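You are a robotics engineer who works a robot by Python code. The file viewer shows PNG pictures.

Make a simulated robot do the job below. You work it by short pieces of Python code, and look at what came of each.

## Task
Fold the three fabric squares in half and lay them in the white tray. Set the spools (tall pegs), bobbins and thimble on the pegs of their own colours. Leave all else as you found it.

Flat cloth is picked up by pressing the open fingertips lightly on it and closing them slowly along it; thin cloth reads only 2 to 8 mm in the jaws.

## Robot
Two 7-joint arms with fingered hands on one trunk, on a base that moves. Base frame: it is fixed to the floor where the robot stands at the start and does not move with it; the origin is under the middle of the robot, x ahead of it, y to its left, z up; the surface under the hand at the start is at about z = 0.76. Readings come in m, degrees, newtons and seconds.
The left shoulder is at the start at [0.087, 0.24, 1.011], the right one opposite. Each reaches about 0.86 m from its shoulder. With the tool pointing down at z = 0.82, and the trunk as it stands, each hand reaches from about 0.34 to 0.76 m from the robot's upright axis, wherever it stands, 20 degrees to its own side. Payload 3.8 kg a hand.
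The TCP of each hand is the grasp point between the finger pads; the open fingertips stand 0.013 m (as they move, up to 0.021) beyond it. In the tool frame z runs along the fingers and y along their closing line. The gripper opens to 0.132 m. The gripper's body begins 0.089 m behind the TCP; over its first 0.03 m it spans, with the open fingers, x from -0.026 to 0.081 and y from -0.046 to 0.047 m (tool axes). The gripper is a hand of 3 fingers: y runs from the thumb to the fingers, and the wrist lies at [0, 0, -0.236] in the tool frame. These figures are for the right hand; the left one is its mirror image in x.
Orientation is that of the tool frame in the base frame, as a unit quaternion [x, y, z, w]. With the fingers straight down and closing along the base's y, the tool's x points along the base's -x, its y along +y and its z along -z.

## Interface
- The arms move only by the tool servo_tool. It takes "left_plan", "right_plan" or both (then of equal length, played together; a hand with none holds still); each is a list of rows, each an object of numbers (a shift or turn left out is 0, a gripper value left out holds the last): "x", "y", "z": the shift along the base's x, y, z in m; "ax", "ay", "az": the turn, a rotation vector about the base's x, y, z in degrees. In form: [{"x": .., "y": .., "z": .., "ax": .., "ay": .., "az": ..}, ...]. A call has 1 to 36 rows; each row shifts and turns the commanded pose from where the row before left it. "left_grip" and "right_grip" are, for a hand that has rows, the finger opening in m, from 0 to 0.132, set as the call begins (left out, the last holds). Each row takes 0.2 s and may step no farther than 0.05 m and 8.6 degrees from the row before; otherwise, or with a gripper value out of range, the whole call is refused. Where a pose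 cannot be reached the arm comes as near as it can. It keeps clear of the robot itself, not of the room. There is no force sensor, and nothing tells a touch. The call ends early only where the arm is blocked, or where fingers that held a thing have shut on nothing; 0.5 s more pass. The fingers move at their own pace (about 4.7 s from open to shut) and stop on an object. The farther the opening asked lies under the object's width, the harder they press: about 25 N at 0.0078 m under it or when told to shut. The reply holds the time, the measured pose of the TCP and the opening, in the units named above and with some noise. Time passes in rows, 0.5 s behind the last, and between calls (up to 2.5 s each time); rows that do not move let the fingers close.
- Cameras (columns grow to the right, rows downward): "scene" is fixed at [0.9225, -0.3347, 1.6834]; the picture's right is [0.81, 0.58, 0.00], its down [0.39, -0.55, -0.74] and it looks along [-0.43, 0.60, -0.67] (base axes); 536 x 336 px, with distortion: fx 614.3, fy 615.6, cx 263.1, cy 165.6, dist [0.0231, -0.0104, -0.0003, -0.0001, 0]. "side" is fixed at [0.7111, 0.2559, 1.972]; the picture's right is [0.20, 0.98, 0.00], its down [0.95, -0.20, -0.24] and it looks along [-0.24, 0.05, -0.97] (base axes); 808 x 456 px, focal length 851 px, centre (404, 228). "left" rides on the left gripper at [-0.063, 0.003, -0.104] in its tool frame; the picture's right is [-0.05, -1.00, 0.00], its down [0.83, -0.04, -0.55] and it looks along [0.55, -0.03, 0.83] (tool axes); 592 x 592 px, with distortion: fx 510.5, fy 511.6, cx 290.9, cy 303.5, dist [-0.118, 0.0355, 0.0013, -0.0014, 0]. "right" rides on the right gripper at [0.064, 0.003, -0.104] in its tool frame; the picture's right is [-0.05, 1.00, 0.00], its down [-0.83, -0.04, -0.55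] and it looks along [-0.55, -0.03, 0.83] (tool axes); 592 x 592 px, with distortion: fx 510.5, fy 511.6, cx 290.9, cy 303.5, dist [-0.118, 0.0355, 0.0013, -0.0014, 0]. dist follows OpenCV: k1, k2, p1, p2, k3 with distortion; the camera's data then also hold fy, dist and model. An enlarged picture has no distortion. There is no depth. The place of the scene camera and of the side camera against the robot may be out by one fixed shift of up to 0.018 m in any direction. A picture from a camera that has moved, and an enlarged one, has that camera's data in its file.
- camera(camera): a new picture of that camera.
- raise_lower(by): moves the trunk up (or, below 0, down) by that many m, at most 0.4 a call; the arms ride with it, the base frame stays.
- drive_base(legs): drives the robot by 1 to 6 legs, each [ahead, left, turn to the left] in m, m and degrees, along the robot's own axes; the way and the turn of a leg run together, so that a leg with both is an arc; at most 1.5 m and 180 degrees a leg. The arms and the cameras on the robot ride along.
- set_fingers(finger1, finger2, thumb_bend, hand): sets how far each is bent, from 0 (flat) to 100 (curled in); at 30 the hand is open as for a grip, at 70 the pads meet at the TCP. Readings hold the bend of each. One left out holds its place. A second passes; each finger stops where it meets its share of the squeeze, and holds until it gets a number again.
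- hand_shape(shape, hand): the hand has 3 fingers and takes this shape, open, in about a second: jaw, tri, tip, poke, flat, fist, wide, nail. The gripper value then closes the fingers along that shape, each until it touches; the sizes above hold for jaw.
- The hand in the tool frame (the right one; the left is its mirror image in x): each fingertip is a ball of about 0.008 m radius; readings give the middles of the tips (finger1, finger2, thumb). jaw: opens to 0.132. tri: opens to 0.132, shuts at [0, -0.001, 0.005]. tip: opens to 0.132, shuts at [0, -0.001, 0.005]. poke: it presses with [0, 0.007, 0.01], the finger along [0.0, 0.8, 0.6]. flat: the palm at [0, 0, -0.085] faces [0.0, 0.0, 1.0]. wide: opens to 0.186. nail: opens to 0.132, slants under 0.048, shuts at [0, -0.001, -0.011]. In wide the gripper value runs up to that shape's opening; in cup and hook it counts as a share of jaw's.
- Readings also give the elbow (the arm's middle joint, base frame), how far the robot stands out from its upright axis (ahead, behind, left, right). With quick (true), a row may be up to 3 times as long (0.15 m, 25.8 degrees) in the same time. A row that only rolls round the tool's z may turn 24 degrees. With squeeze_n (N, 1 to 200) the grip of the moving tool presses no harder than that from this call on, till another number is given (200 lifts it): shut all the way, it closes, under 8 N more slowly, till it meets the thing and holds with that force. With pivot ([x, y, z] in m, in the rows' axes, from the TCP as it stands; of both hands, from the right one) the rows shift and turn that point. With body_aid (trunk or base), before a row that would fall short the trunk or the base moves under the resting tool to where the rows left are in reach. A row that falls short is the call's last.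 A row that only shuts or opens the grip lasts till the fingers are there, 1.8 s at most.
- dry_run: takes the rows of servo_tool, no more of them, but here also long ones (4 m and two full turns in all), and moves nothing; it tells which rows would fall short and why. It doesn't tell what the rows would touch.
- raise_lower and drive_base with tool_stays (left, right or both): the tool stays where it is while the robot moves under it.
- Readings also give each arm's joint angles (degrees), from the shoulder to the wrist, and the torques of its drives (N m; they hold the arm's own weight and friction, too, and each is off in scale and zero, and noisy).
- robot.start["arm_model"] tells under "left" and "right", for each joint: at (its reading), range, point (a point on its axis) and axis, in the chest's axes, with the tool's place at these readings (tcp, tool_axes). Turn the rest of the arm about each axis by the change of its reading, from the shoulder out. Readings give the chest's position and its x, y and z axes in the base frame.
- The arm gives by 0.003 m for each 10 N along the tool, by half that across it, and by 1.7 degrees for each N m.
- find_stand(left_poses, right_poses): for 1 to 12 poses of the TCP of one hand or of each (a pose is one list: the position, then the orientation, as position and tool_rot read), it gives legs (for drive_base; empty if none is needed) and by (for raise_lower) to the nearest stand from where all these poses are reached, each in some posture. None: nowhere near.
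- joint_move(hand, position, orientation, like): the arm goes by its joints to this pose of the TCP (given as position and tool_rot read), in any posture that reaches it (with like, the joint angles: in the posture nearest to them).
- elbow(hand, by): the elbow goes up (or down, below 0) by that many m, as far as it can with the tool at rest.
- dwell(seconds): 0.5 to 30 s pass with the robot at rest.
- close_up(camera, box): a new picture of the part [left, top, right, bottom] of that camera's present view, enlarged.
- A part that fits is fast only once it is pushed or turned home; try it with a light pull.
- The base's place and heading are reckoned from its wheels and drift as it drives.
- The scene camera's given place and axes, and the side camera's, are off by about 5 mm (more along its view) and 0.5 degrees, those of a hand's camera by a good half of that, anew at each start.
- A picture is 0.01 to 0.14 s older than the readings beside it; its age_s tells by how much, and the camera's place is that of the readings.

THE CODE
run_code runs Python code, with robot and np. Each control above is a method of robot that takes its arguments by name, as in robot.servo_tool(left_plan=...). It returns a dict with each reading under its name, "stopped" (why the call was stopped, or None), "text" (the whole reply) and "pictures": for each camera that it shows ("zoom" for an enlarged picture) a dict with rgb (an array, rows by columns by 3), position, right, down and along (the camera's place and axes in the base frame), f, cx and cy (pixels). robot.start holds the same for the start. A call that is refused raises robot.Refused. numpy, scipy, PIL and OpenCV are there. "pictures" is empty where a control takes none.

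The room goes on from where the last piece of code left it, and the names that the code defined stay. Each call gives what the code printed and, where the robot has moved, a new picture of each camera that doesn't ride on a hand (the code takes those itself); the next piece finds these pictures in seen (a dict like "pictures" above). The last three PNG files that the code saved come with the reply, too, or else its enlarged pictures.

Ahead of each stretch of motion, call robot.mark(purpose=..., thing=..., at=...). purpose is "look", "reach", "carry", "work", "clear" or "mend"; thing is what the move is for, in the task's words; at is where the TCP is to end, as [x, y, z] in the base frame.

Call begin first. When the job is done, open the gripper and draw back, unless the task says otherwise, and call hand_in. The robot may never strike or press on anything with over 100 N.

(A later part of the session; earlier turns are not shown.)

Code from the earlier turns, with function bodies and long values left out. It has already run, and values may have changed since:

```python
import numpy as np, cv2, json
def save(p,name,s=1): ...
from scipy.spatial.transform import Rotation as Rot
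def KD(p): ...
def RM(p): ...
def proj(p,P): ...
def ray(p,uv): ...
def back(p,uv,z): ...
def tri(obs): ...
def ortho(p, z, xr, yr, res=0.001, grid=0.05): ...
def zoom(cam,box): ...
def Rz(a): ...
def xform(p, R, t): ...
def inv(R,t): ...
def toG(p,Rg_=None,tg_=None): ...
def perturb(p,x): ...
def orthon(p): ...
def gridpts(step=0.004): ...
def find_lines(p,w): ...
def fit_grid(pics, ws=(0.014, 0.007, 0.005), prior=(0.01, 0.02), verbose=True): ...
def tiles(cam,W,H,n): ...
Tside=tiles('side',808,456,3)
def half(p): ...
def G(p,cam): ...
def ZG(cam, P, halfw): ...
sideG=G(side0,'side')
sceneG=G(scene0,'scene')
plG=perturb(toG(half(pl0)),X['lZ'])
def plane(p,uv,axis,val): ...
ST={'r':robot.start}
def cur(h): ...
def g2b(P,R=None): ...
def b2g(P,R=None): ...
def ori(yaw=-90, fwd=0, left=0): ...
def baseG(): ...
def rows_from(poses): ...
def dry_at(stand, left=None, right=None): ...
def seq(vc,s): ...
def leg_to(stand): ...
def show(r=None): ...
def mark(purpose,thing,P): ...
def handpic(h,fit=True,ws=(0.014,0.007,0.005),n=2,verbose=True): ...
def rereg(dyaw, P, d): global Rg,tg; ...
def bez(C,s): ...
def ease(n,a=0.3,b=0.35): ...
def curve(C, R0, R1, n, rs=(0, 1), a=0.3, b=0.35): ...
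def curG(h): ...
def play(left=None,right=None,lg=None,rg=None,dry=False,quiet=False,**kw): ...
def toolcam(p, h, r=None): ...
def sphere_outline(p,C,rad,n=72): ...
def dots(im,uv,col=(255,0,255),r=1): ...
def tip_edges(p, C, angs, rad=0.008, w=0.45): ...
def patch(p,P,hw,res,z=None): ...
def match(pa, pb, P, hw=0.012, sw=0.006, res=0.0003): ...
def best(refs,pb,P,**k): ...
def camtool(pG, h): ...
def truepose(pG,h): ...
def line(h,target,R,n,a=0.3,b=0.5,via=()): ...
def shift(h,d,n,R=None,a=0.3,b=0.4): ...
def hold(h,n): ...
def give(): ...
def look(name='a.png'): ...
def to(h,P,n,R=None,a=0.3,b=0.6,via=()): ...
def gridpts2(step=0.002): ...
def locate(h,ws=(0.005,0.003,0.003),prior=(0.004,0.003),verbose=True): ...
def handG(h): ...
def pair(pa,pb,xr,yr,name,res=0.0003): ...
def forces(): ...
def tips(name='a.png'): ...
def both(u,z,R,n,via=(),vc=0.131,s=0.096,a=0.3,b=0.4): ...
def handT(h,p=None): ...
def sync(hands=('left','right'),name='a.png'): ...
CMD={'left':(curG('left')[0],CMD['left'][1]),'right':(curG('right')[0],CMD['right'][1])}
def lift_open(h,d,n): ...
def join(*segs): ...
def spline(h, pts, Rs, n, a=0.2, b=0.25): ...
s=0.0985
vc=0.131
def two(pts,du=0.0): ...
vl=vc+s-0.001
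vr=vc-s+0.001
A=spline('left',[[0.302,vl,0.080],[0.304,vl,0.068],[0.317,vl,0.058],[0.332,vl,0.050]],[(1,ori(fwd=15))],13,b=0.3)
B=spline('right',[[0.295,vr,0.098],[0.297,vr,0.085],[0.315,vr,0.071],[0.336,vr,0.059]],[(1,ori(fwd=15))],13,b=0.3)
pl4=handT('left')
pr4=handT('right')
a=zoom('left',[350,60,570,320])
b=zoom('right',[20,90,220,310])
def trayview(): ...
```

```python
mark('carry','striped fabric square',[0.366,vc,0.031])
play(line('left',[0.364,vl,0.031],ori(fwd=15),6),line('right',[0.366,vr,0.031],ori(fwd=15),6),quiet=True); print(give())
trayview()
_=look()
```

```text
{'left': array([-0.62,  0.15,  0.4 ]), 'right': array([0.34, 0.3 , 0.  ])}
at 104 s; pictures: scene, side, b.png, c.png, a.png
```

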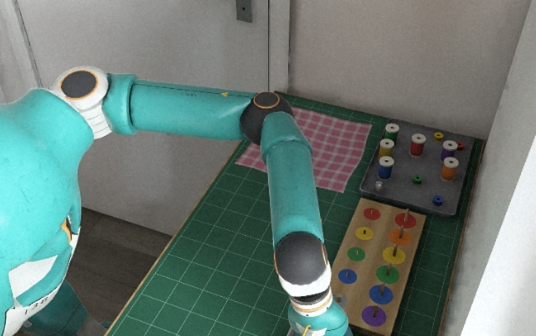

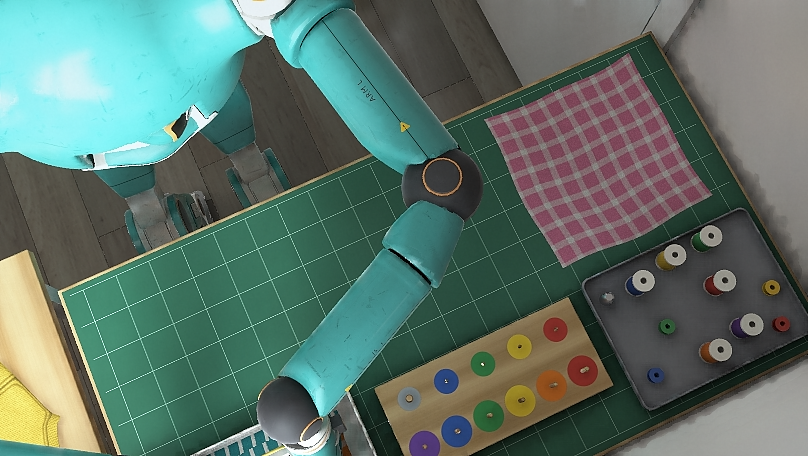

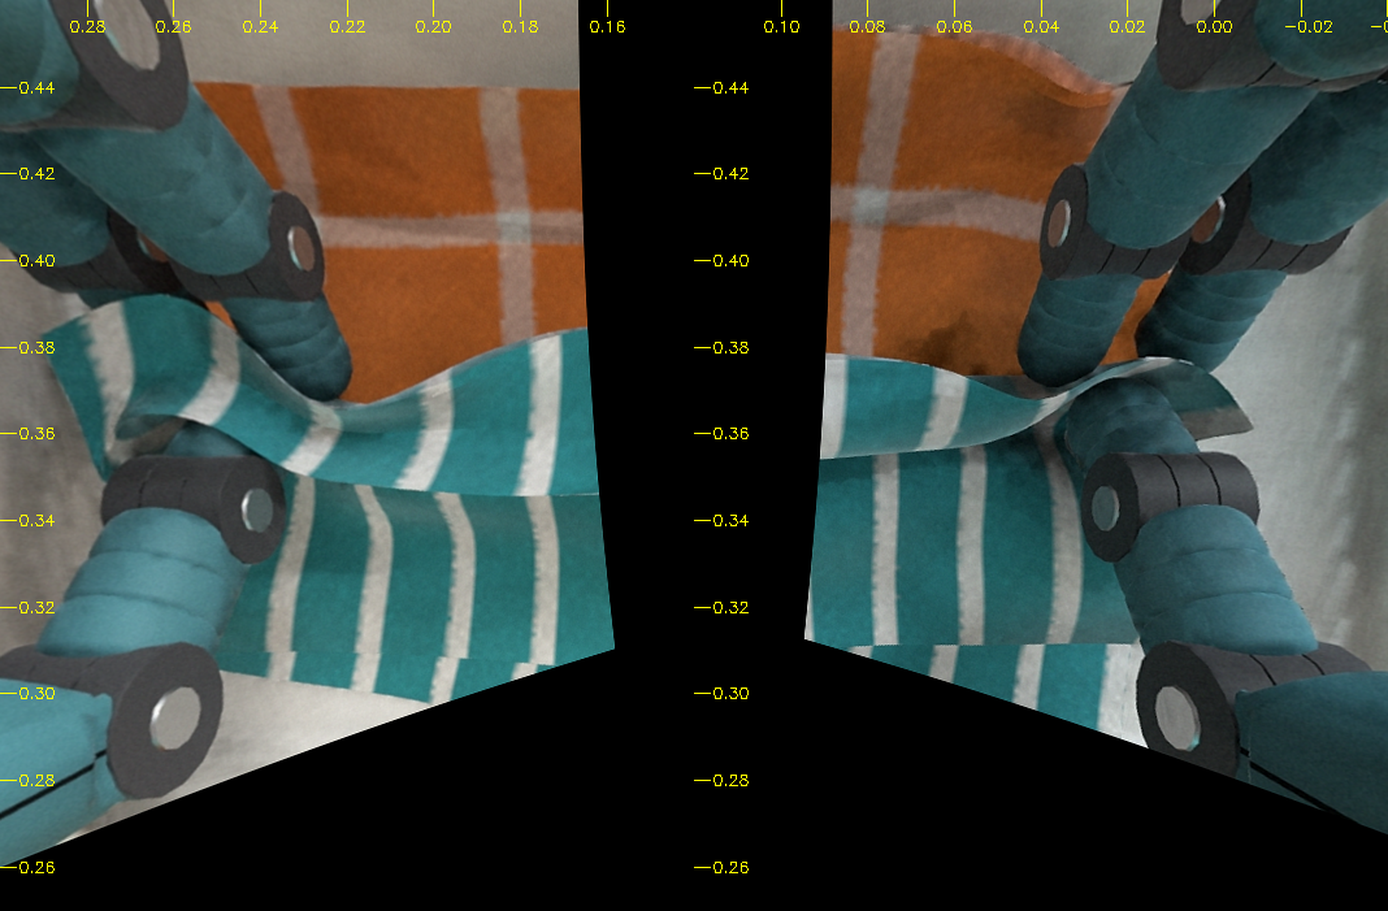

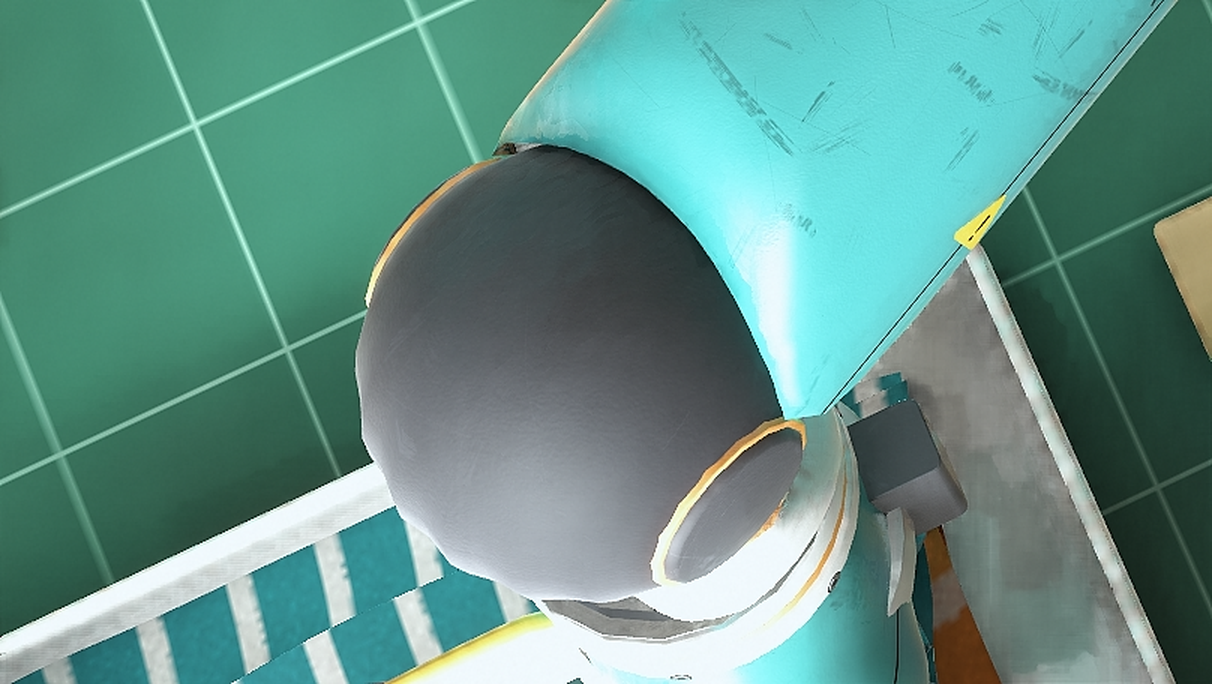

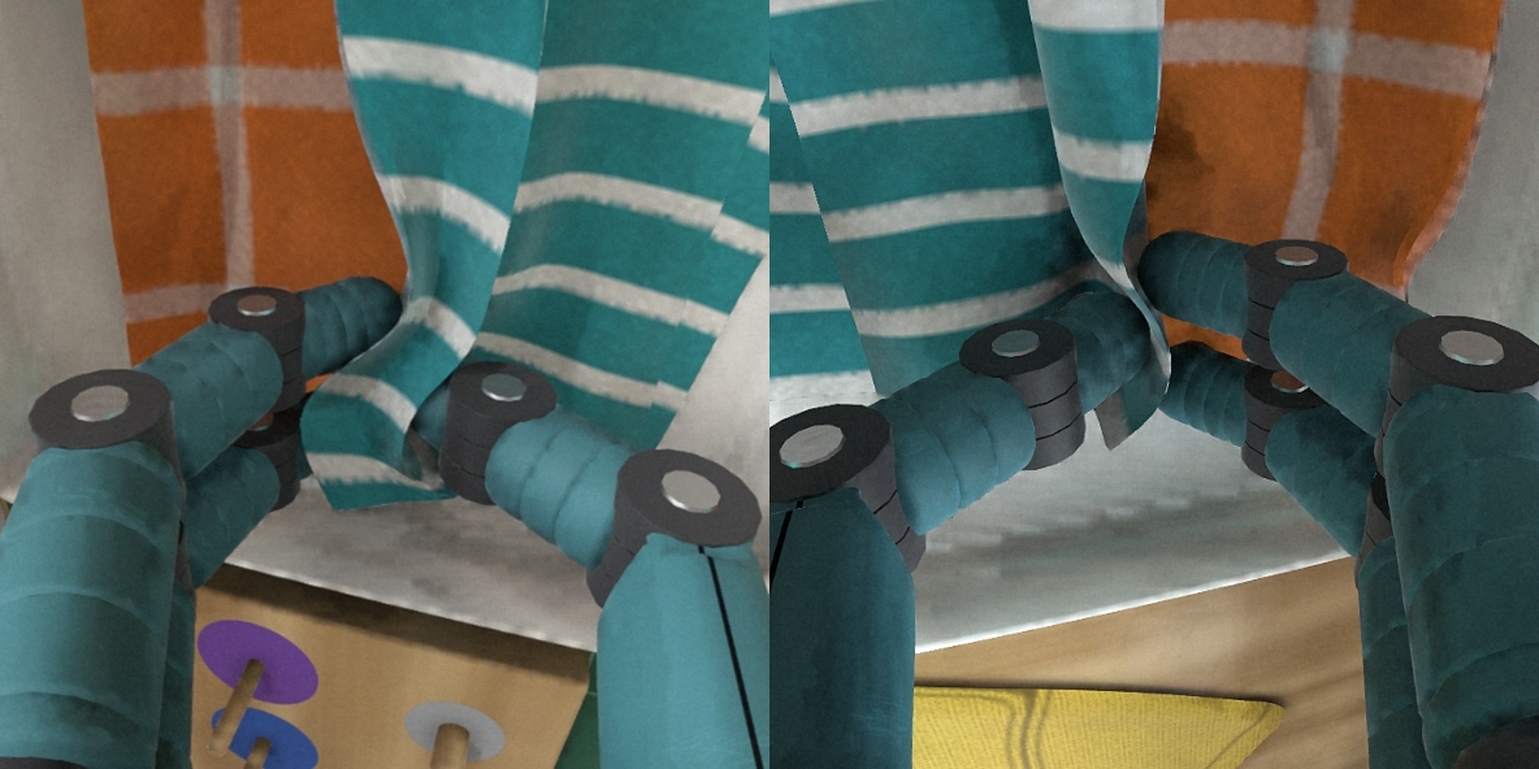

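```python
mark('clear','striped fabric square',[0.40,vc,0.036])
play(shift('left',[0.032,0,0.004],8,a=0.4,b=0.3),shift('right',[0.032,0,0.004],8,a=0.4,b=0.3),lg=0.03,rg=0.03); print(give())
_=look()
```

```text
t 105.5 stopped None base [-0.26   0.179  0.1  ]
left G [0.4019 0.2295 0.0361] z [ 0.261 -0.003 -0.965] y [ 0.965 -0.002  0.261] open 0.0292 bend [61.0, 61.0, 61.0] elbowG [0.158 0.467 0.272] q [116.6, 40.3, -76.3, 72.9, 78.4, -80.4, 59.2]
right G [0.4052 0.0354 0.0415] z [ 0.261  0.003 -0.965] y [0.965 0.006 0.261] open 0.0299 bend [61.0, 61.0, 61.0] elbowG [ 0.136 -0.172  0.329] q [125.6, 54.5, -95.5, 80.3, 91.9, -67.8, 53.7]
{'left': array([-0.64, -0.05,  0.3 ]), 'right': array([0.7 , 0.43, 0.5 ])}
at 106 s; pictures: scene, side, a.png
```

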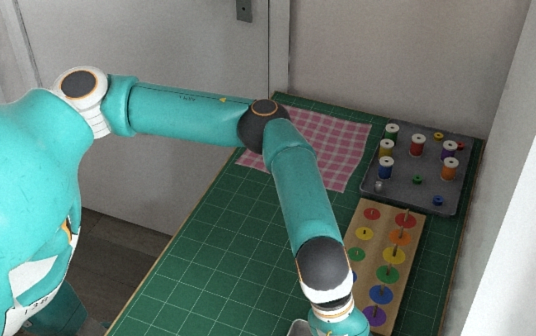

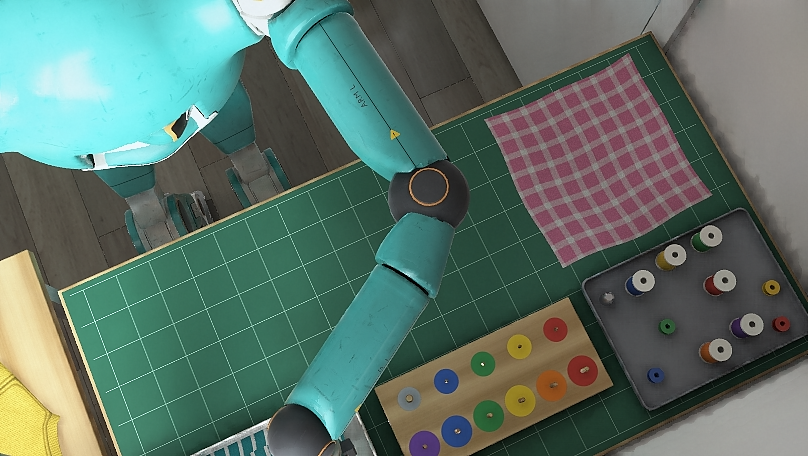

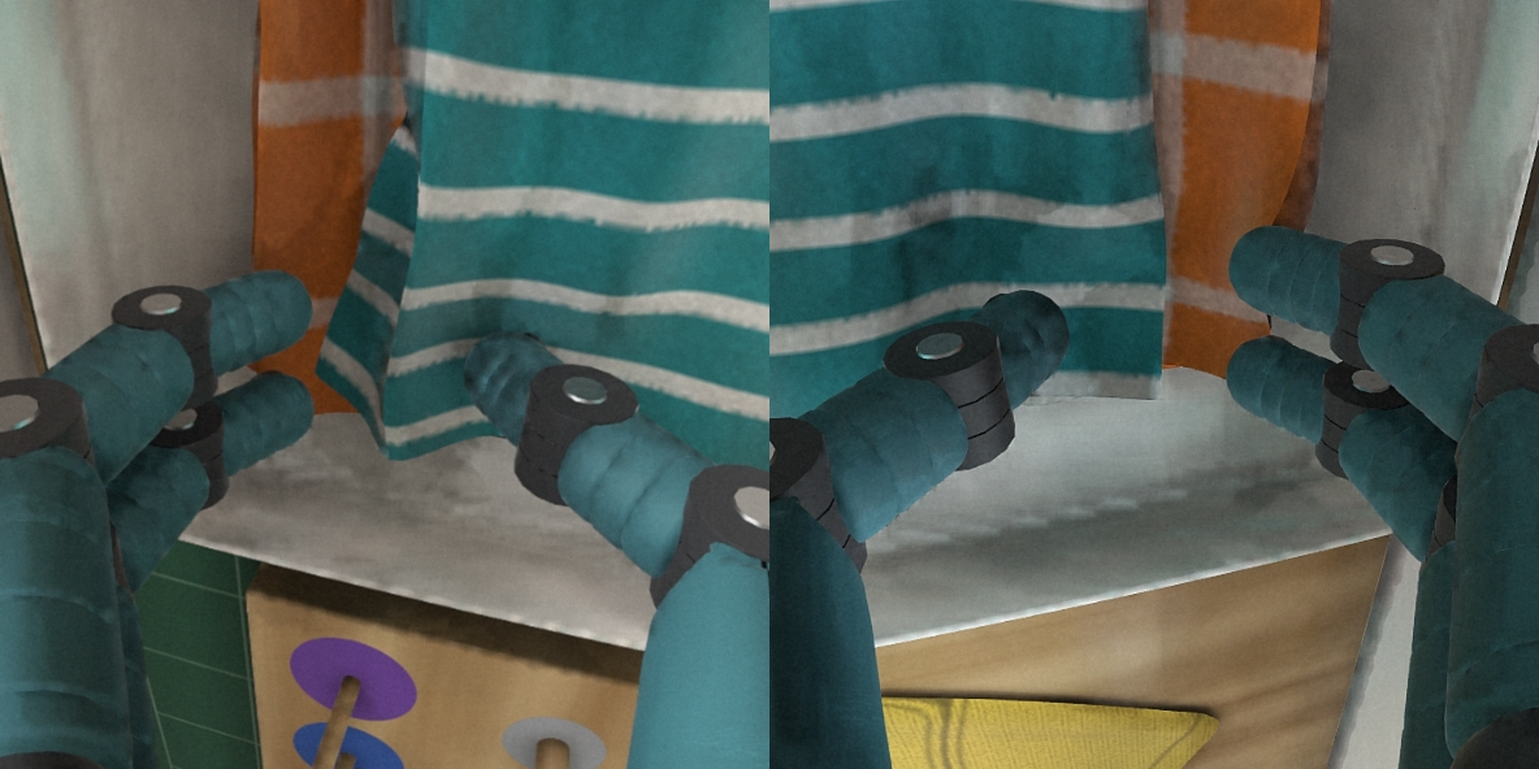

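```python
A=line('left',[0.33,0.405,0.17],ori(yaw=-90,fwd=6),12,via=[[0.398,0.229,0.09],[0.38,0.24,0.16]],b=0.4)
B=line('right',[0.33,0.212,0.17],ori(yaw=-90,fwd=6),12,via=[[0.398,0.034,0.09],[0.38,0.048,0.16]],b=0.4)
mark('clear','striped fabric square',[0.33,0.31,0.17])
play(A,B,lg=0.06,rg=0.06); print(give())
pg,x=locate('right'); P,R=truepose(pg,'right'); print(P-CMD['right'][0]); trayR=pg
save(pg,'a.png',1.5); save(ortho(pg,0.009,(0.26,0.5),(-0.05,0.3),0.0003,0.02),'b.png')
save(ZG('side',[0.33,0.22,0.02],0.12),'c.png',1.5)
```

```text
t 108.4 stopped None base [-0.26   0.179  0.1  ]
left G [0.3355 0.4064 0.1712] z [ 0.106 -0.002 -0.994] y [0.994 0.    0.106] open 0.0592 bend [52.0, 52.0, 52.0] elbowG [0.094 0.601 0.334] q [120.4, 68.5, -66.8, 87.1, 95.4, -98.5, 46.8]
right G [0.3367 0.2138 0.1762] z [ 0.108 -0.001 -0.994] y [0.994 0.004 0.108] open 0.0592 bend [52.0, 52.0, 52.0] elbowG [ 0.14  -0.031  0.391] q [140.8, 32.1, -89.1, 63.3, 107.7, -88.5, 60.1]
{'left': array([-1.04,  0.42,  0.4 ]), 'right': array([0.17, 0.31, 0.2 ])}
n 325 med|r| mm 0.034 rot deg [-0.29  0.18 -0.14] shift mm [ 3.1  0.8 -2.2] sd [0.3 0.2 0.3]
[-0.0048 -0.0007 -0.0077]
at 108 s; pictures: scene, side, a.png, b.png, c.png
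```

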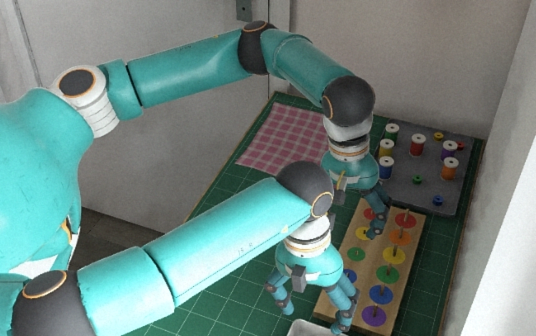

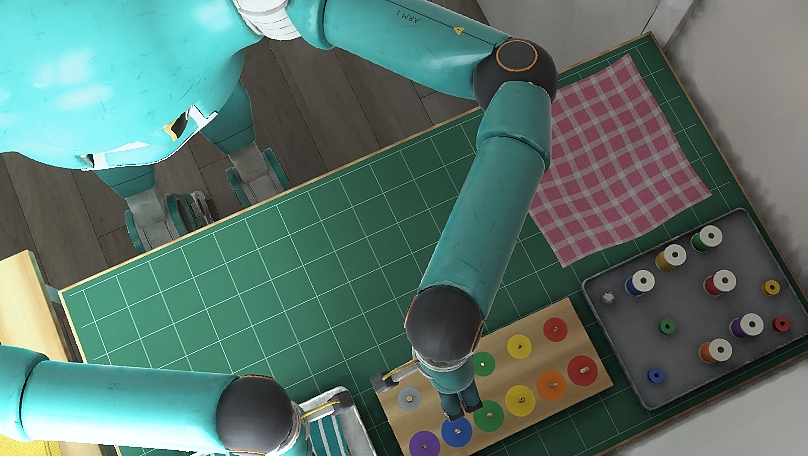

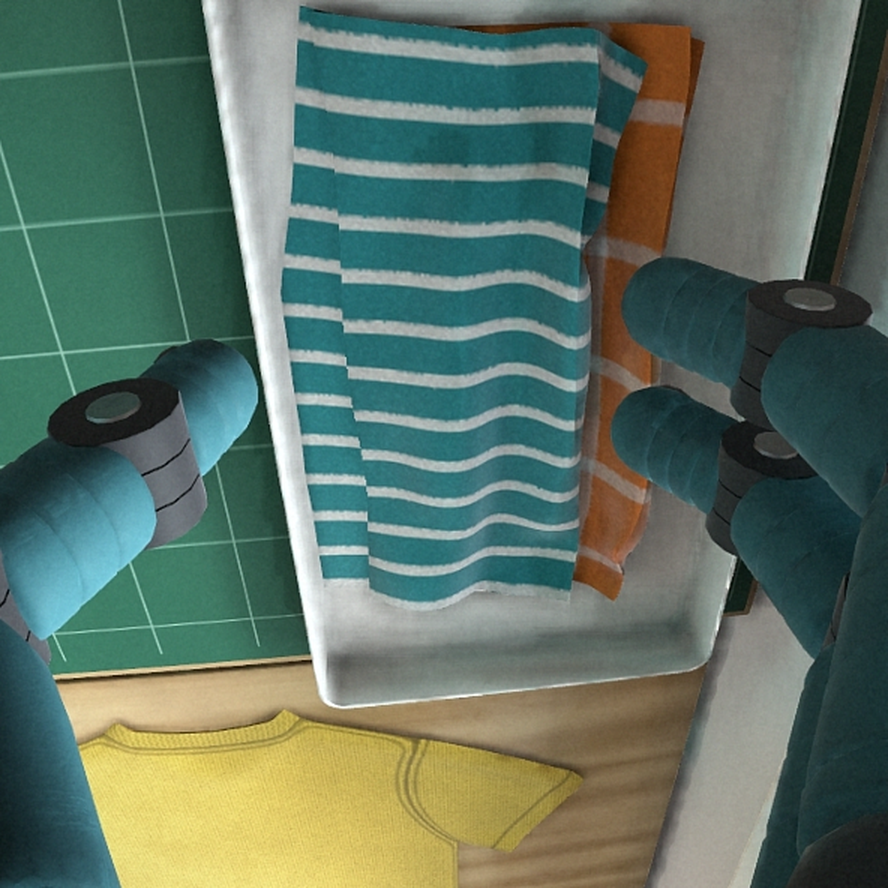

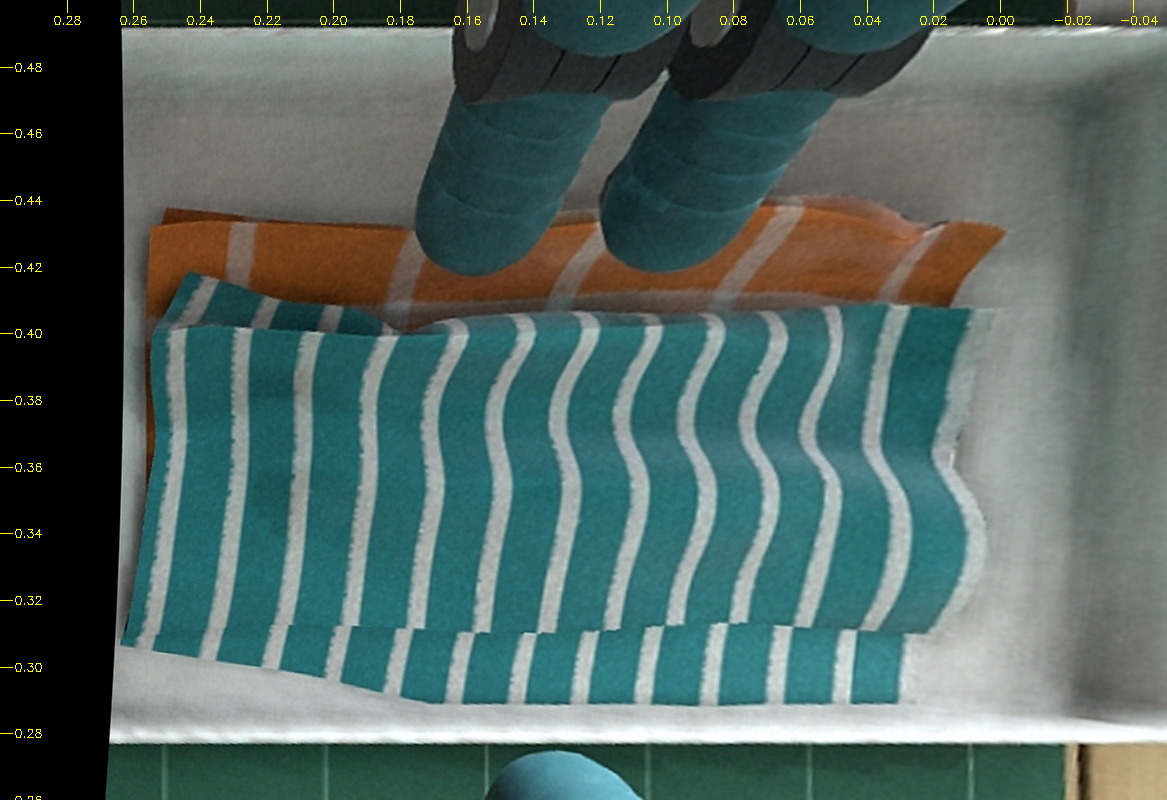

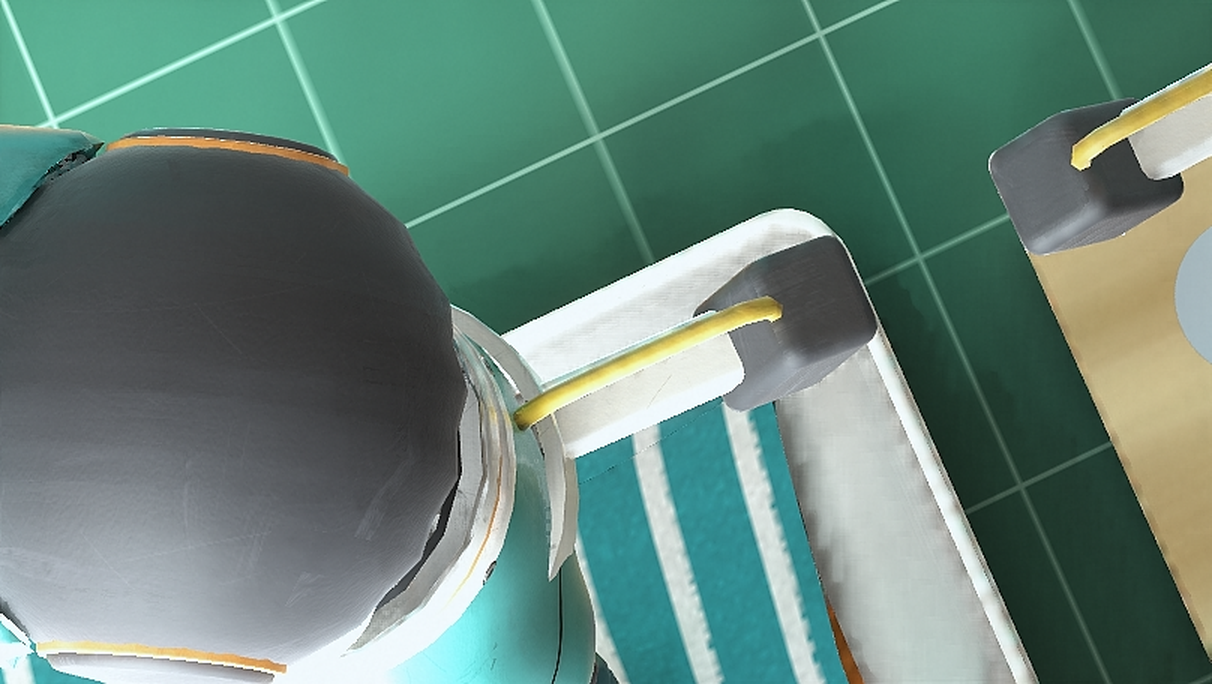

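```python
print('left leg joint',tri([(sideG,[265,138]),(plG,[487,281])]))
print('door frame',plane(sceneG,[[290,60],[290,90],[270,60],[268,100]],1,0.94))
sc=G(robot.camera(camera='scene')['pictures']['scene'],'scene')
print('handle plate',plane(sc,[[237,20],[252,20],[243,2]],1,0.94))
save(G(zoom('scene',[190,0,320,100]),'scene'),'a.png',2)
save(Tside[1*3+0]['rgb'],'b.png',1.3)
save(zoom('side',[560,0,720,90]),'c.png',1.3)
```

```text
left leg joint (array([-0.2273,  0.3255, -0.3027]), [0.0016253761963774497, 0.0016253761963776186])
door frame [[ 0.0253  0.94    0.0946]
 [ 0.0278  0.94    0.006 ]
 [-0.0279  0.94    0.082 ]
 [-0.033   0.94   -0.042 ]]
handle plate [[-0.1153  0.94    0.1745]
 [-0.0753  0.94    0.1828]
 [-0.0979  0.94    0.2254]]
at 108 s; pictures: a.png, b.png, c.png
```

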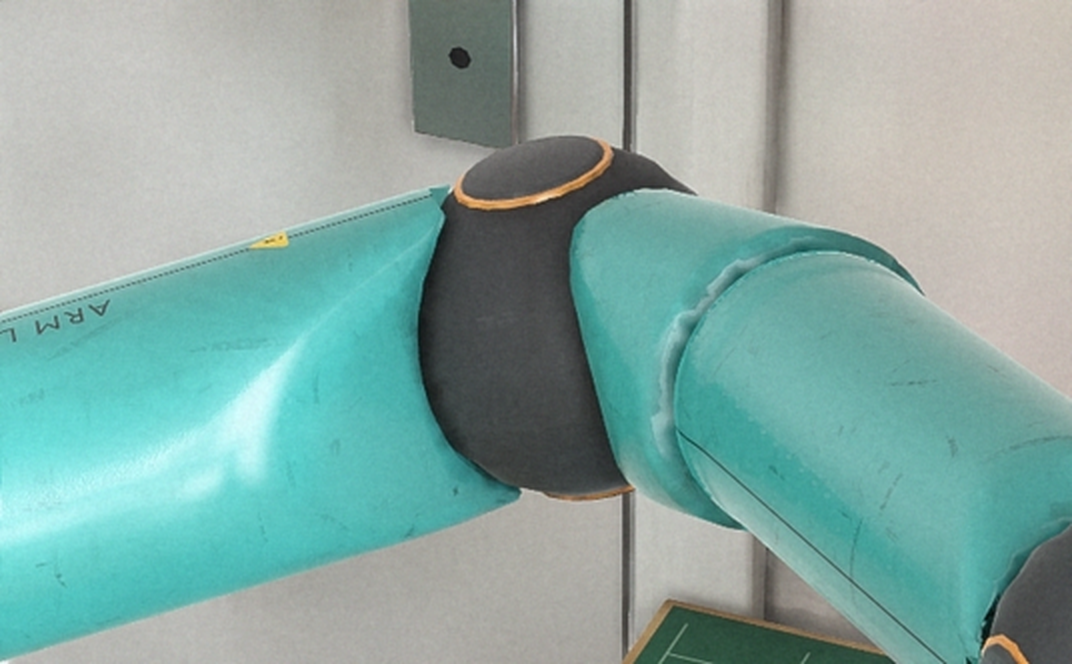

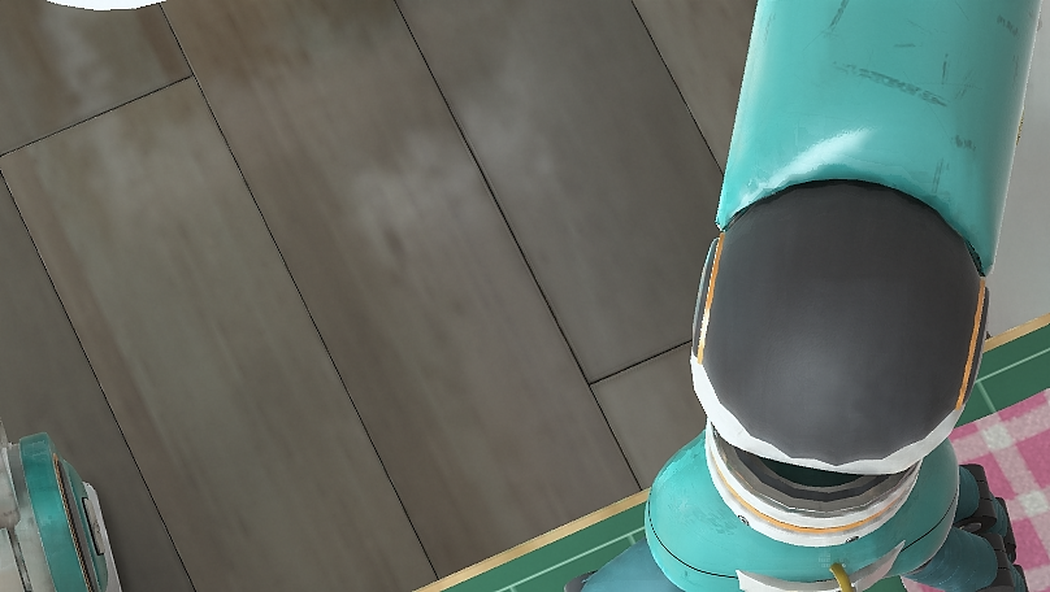

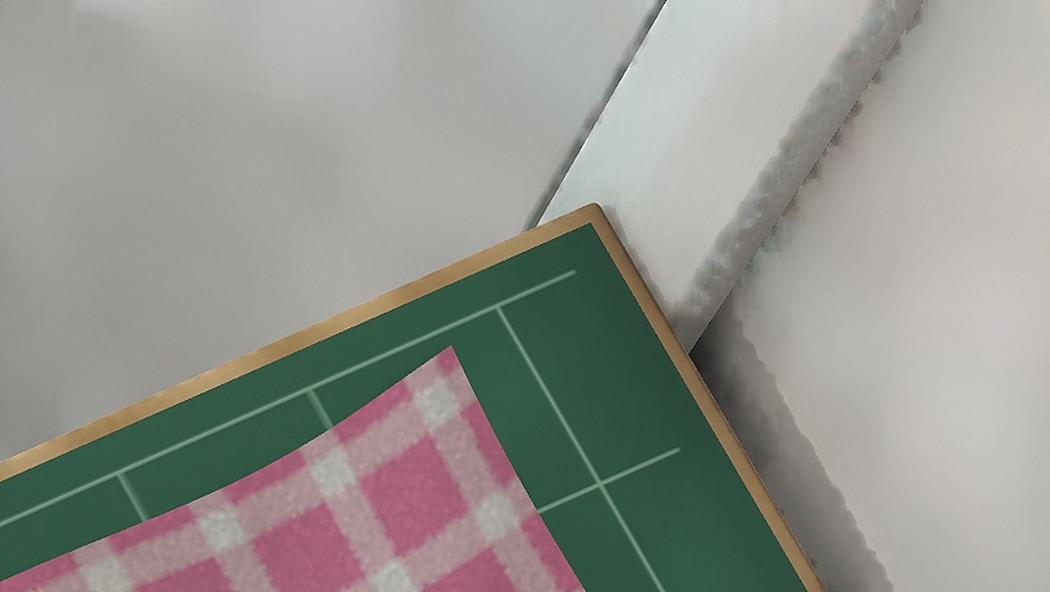

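```python
save(ortho(ZG('side',[0.135,0.76,0.0],0.33),0.0007,(-0.02,0.29),(0.60,0.92),0.0003,0.02),'b.png')
S2=[-0.275,0.262,36]
def rel(P,R,frm,to_):
    # a G pose as seen from stand frm, re-expressed for the robot at stand to_
    Rr=Rz(np.radians(to_[2]-frm[2])); return Rr@(np.array(P)-[frm[0],frm[1],0])+[to_[0],to_[1],0],Rot.from_matrix(Rr)*R
S1=[-0.26,0.179,0.1]
for st in (S2,[-0.27,0.27,35]):
    L=[([0.133,0.82,0.15],ori(yaw=-97)),([0.14,0.857,0.05],ori(yaw=-99)),([0.14,0.857,0.012],ori(yaw=-99)),([0.135,0.85,0.08],ori()),([0.13,0.78,0.15],ori(yaw=-80)),rel([0.25,0.228,0.16],ori(),S1,st)]
    Rr_=[([0.135,0.62,0.15],ori(yaw=-87)),([0.142,0.66,0.05],ori(yaw=-85)),([0.142,0.66,0.017],ori(yaw=-85)),([0.135,0.655,0.085],ori()),([0.16,0.585,0.155],ori(yaw=-80)),rel([0.25,0.034,0.16],ori(),S1,st)]
    print(st,dry_at(st,L,Rr_))
```

```text
[-0.275, 0.262, 36] every row is in reach
left fingertips at the last pose, as now bent (base frame): [[0.631, 0.118, 0.913], [0.625, 0.141, 0.913], [0.553, 0.113, 0.915]]
right fingertips at the last pose, as now bent (base frame): [[0.669, -0.047, 0.913], [0.673, -0.071, 0.913], [0.596, -0.077, 0.914]]
[-0.27, 0.27, 35] every row is in reach
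left fingertips at the last pose, as now bent (base frame): [[0.63, 0.118, 0.913], [0.625, 0.141, 0.913], [0.553, 0.112, 0.915]]
right fingertips at the last pose, as now bent (base frame): [[0.669, -0.047, 0.913], [0.673, -0.071, 0.913], [0.596, -0.076, 0.914]]
at 108 s; pictures: scene, side, b.png
```

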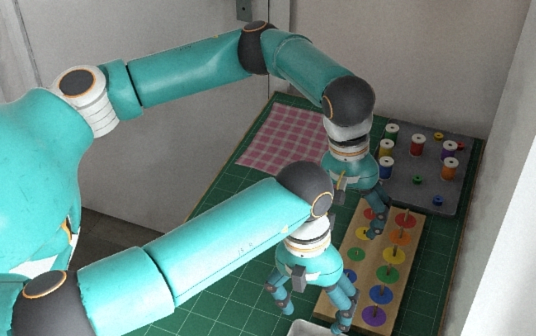

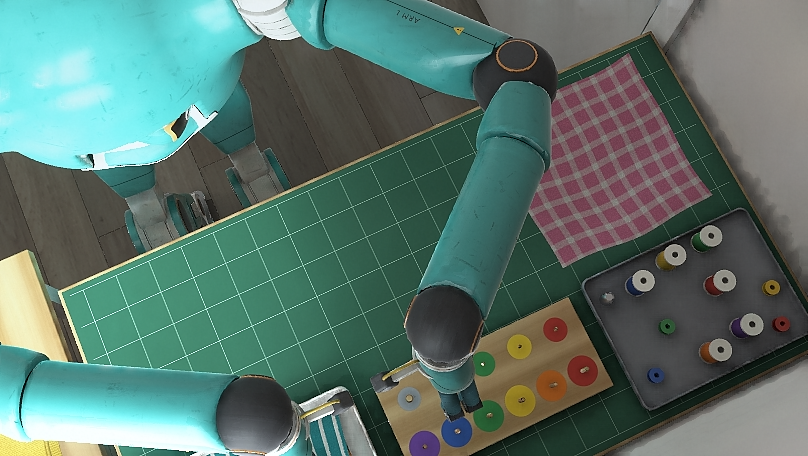

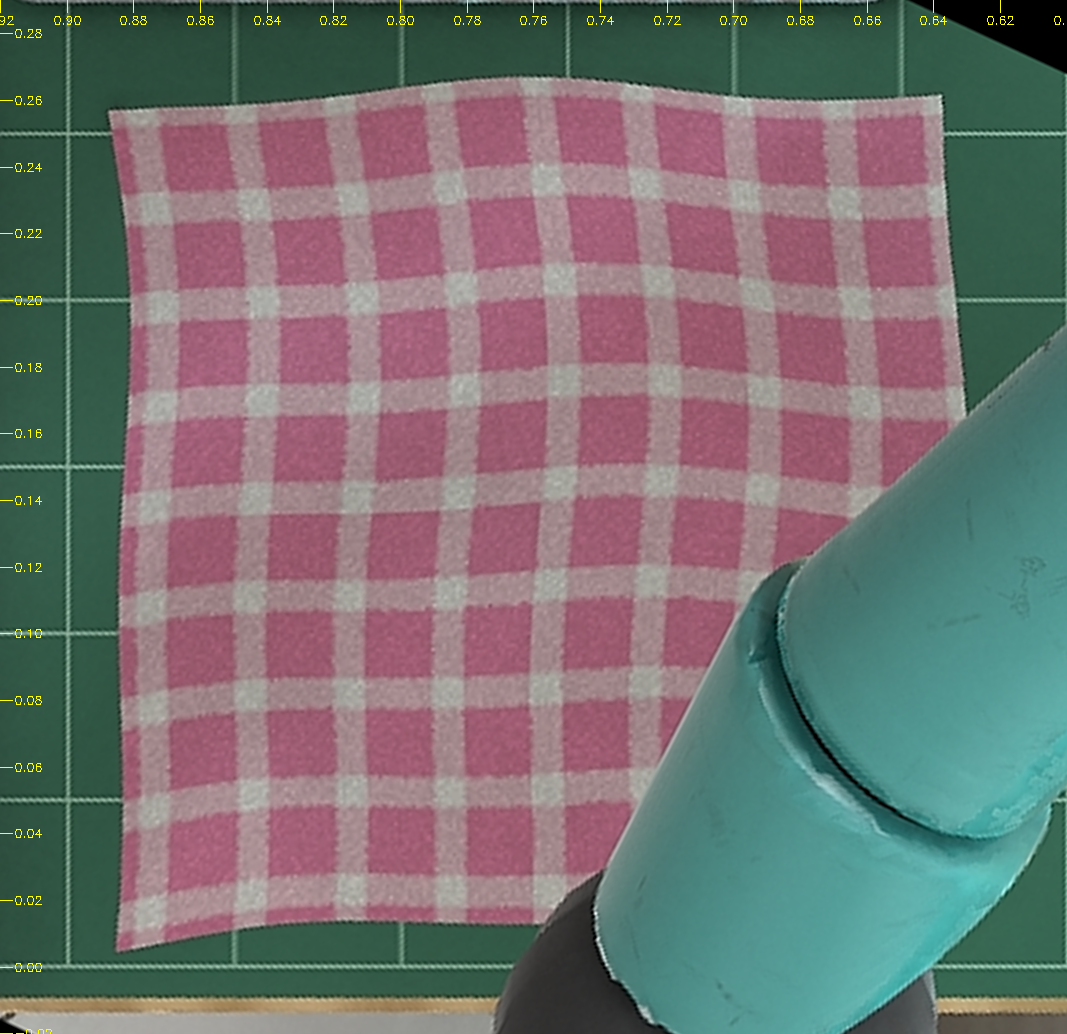

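```python
a=robot.camera(camera='side')['pictures']['side']; b=robot.camera(camera='scene')['pictures']['scene']
save(a['rgb'],'a.png',1.6); save(b['rgb'],'b.png',2.2); show()
```

```text
t 108.4 stopped None base [-0.26   0.179  0.1  ]
left G [0.3355 0.4064 0.1712] z [ 0.106 -0.002 -0.994] y [0.994 0.    0.106] open 0.0592 bend [52.0, 52.0, 52.0] elbowG [0.094 0.601 0.334] q [120.4, 68.5, -66.8, 87.1, 95.4, -98.5, 46.8]
right G [0.3367 0.2138 0.1762] z [ 0.108 -0.001 -0.994] y [0.994 0.004 0.108] open 0.0592 bend [52.0, 52.0, 52.0] elbowG [ 0.14  -0.031  0.391] q [140.8, 32.1, -89.1, 63.3, 107.7, -88.5, 60.1]
at 108 s; pictures: a.png, b.png
```

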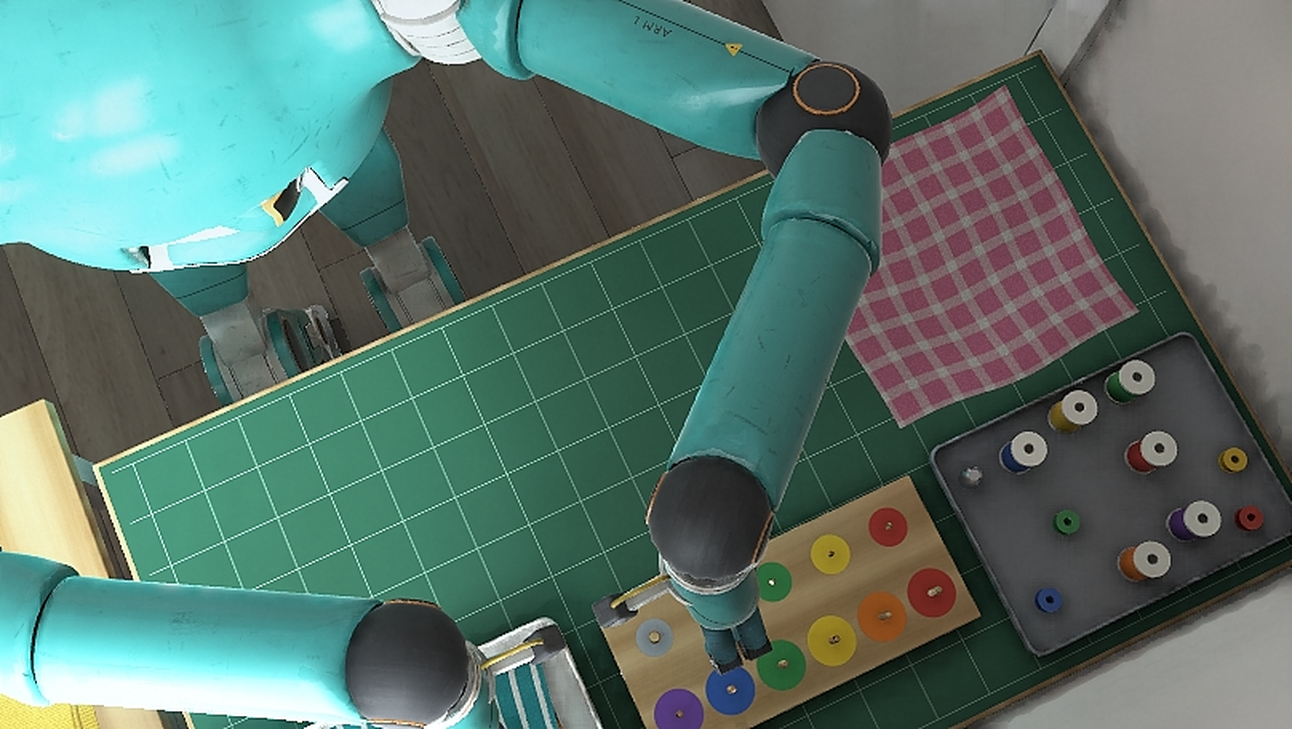

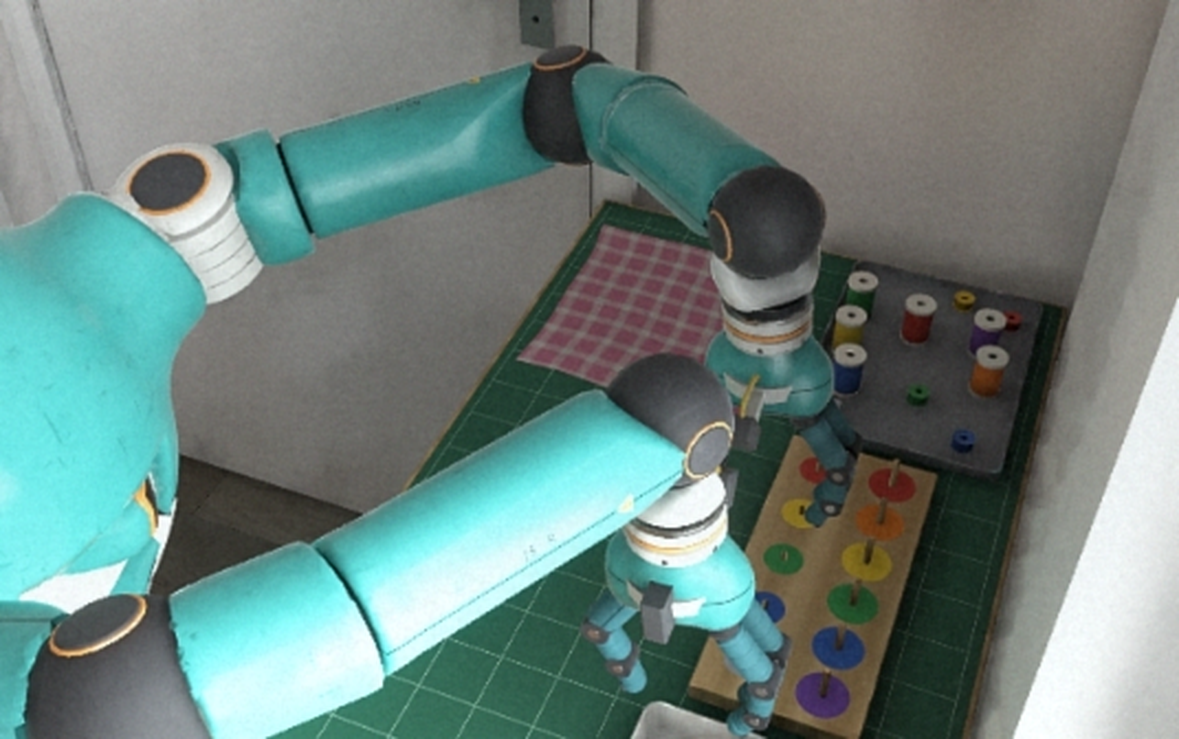

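```python
HL=(np.array([0.133,0.82,0.15]),ori(-97,1)); HR=(np.array([0.135,0.62,0.15]),ori(-87,1))
hl=rel(*HL,S2,S1); hr=rel(*HR,S2,S1); print(hl[0],hr[0])
Ll=line('left',hl[0],hl[1],8,a=0.4,b=0.4); Lr=line('right',hr[0],hr[1],8,a=0.4,b=0.4)
play(Ll,Lr,dry=True)
print(dry_at(S2,[HL,([0.133,0.857,0.06],ori(-99)),([0.14,0.857,0.012],ori(-99))],[HR,([0.135,0.659,0.06],ori(-85)),([0.14,0.659,0.012],ori(-85))]))
print(leg_to(S2))
z=ZG('side',[0.135,0.76,0],0.26); save(ortho(z,0.001,(-0.02,0.30),(0.60,0.93),0.0004,0.02),'a.png')
```

```text
[0.3977 0.3918 0.15  ] [0.282  0.2286 0.15  ]
left 8 max step 0.0126 7.61
right 8 max step 0.0096 5.86
every row is in reach
left fingertips at the last pose, as now bent (base frame): [[0.73, 0.287, 0.906], [0.742, 0.308, 0.905], [0.669, 0.336, 0.905]]
right fingertips at the last pose, as now bent (base frame): [[0.668, 0.131, 0.91], [0.659, 0.108, 0.91], [0.591, 0.145, 0.91]]
every row is in reach
left fingertips at the last pose, as now bent (base frame): [[0.745, 0.315, 0.765], [0.757, 0.335, 0.765], [0.686, 0.366, 0.767]]
right fingertips at the last pose, as now bent (base frame): [[0.682, 0.163, 0.765], [0.673, 0.141, 0.765], [0.605, 0.175, 0.766]]
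[0.011513639427381279, 0.08461824816034288, 35.9]
at 108 s; pictures: scene, side, a.png
```

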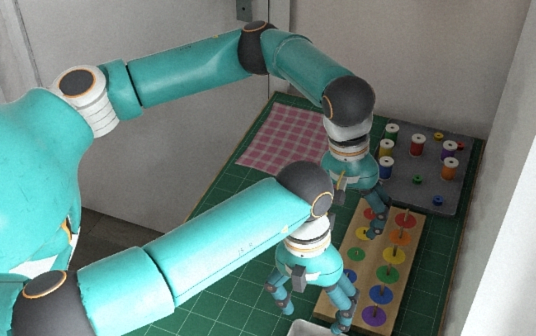

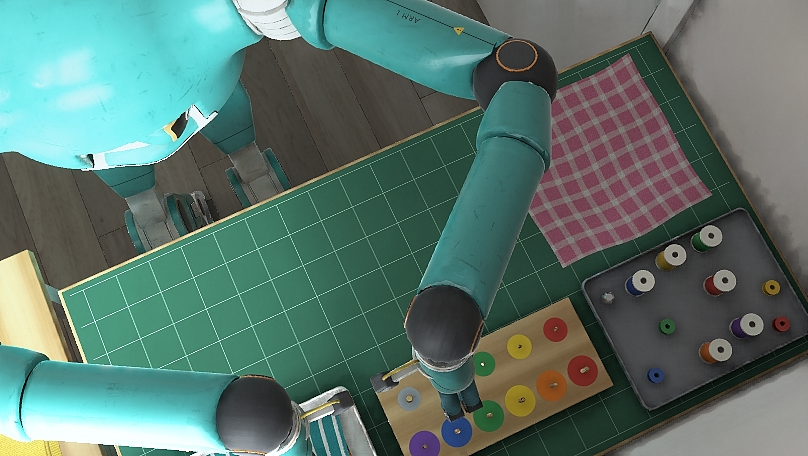

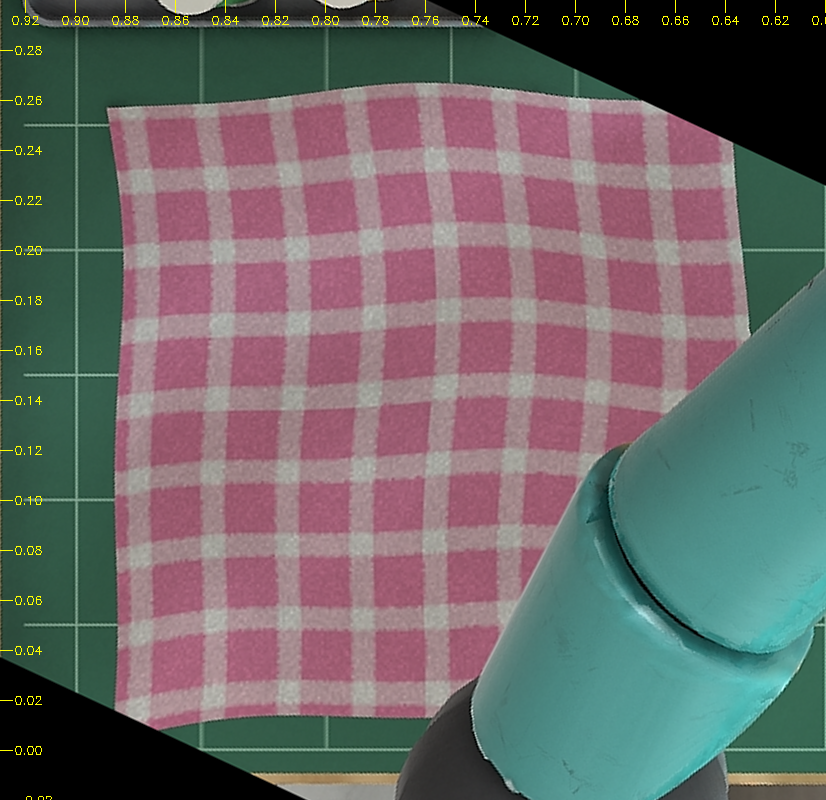

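```python
mark('reach','pink fabric square',[0.134,0.758,0.012])
play(Ll,Lr,lg=0.066,rg=0.066)
ST['r']=robot.drive_base(legs=[leg_to(S2)]); print(ST['r']['text'][:400]); show()
for h in ('left','right'): CMD[h]=curG(h)
look()
```

```text
t 110.3 stopped None base [-0.26   0.179  0.1  ]
left G [0.4026 0.393  0.1516] z [ 0.009 -0.014 -1.   ] y [ 0.731 -0.682  0.016] open 0.065 bend [50.0, 50.0, 51.0] elbowG [0.138 0.525 0.326] q [122.3, 52.8, -69.7, 56.5, 93.2, -100.9, -11.2]
right G [0.2892 0.23   0.1564] z [ 0.018 -0.008 -1.   ] y [ 0.842 -0.539  0.02 ] open 0.0653 bend [50.0, 50.0, 50.0] elbowG [ 0.14  -0.03   0.395] q [141.4, 31.8, -91.5, 69.9, 113.5, -87.2, 98.7]
t: 112.7
left_position: [0.3587, 0.6714, 0.91]
left_tool_rot: [0.676, 0.737, 0.005, 0.007]
left_opening: 0.065
left_shape: jaw
left_bend: [50.0, 50.0, 51.0]
left_fingertips: [[-0.0113, 0.0406, 0.0053], [0.0122, 0.0398, 0.0054], [0.0011, -0.0421, 0.0035]]
left_joint angles: [122.3, 52.7, -69.8, 56.4, 93.1, -100.8, -11.2]
left_joint torques: [17.24, 4.03, 4.87, -0.71, -0.03, 0.08, 0.0]
left_elbow: [
t 112.7 stopped None base [-0.276  0.263 35.   ]
left G [0.1479 0.8163 0.1517] z [ 0.016 -0.006 -1.   ] y [ 0.99  -0.14   0.017] open 0.065 bend [50.0, 50.0, 51.0] elbowG [-0.145  0.772  0.326] q [122.3, 52.7, -69.8, 56.4, 93.1, -100.8, -11.2]
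right G [0.1467 0.6174 0.1564] z [ 0.019  0.003 -1.   ] y [0.999 0.04  0.019] open 0.0653 bend [50.0, 50.0, 50.0] elbowG [0.172 0.319 0.395] q [141.4, 31.7, -91.5, 69.9, 113.5, -87.3, 98.6]
at 113 s; pictures: scene, side, a.png
```

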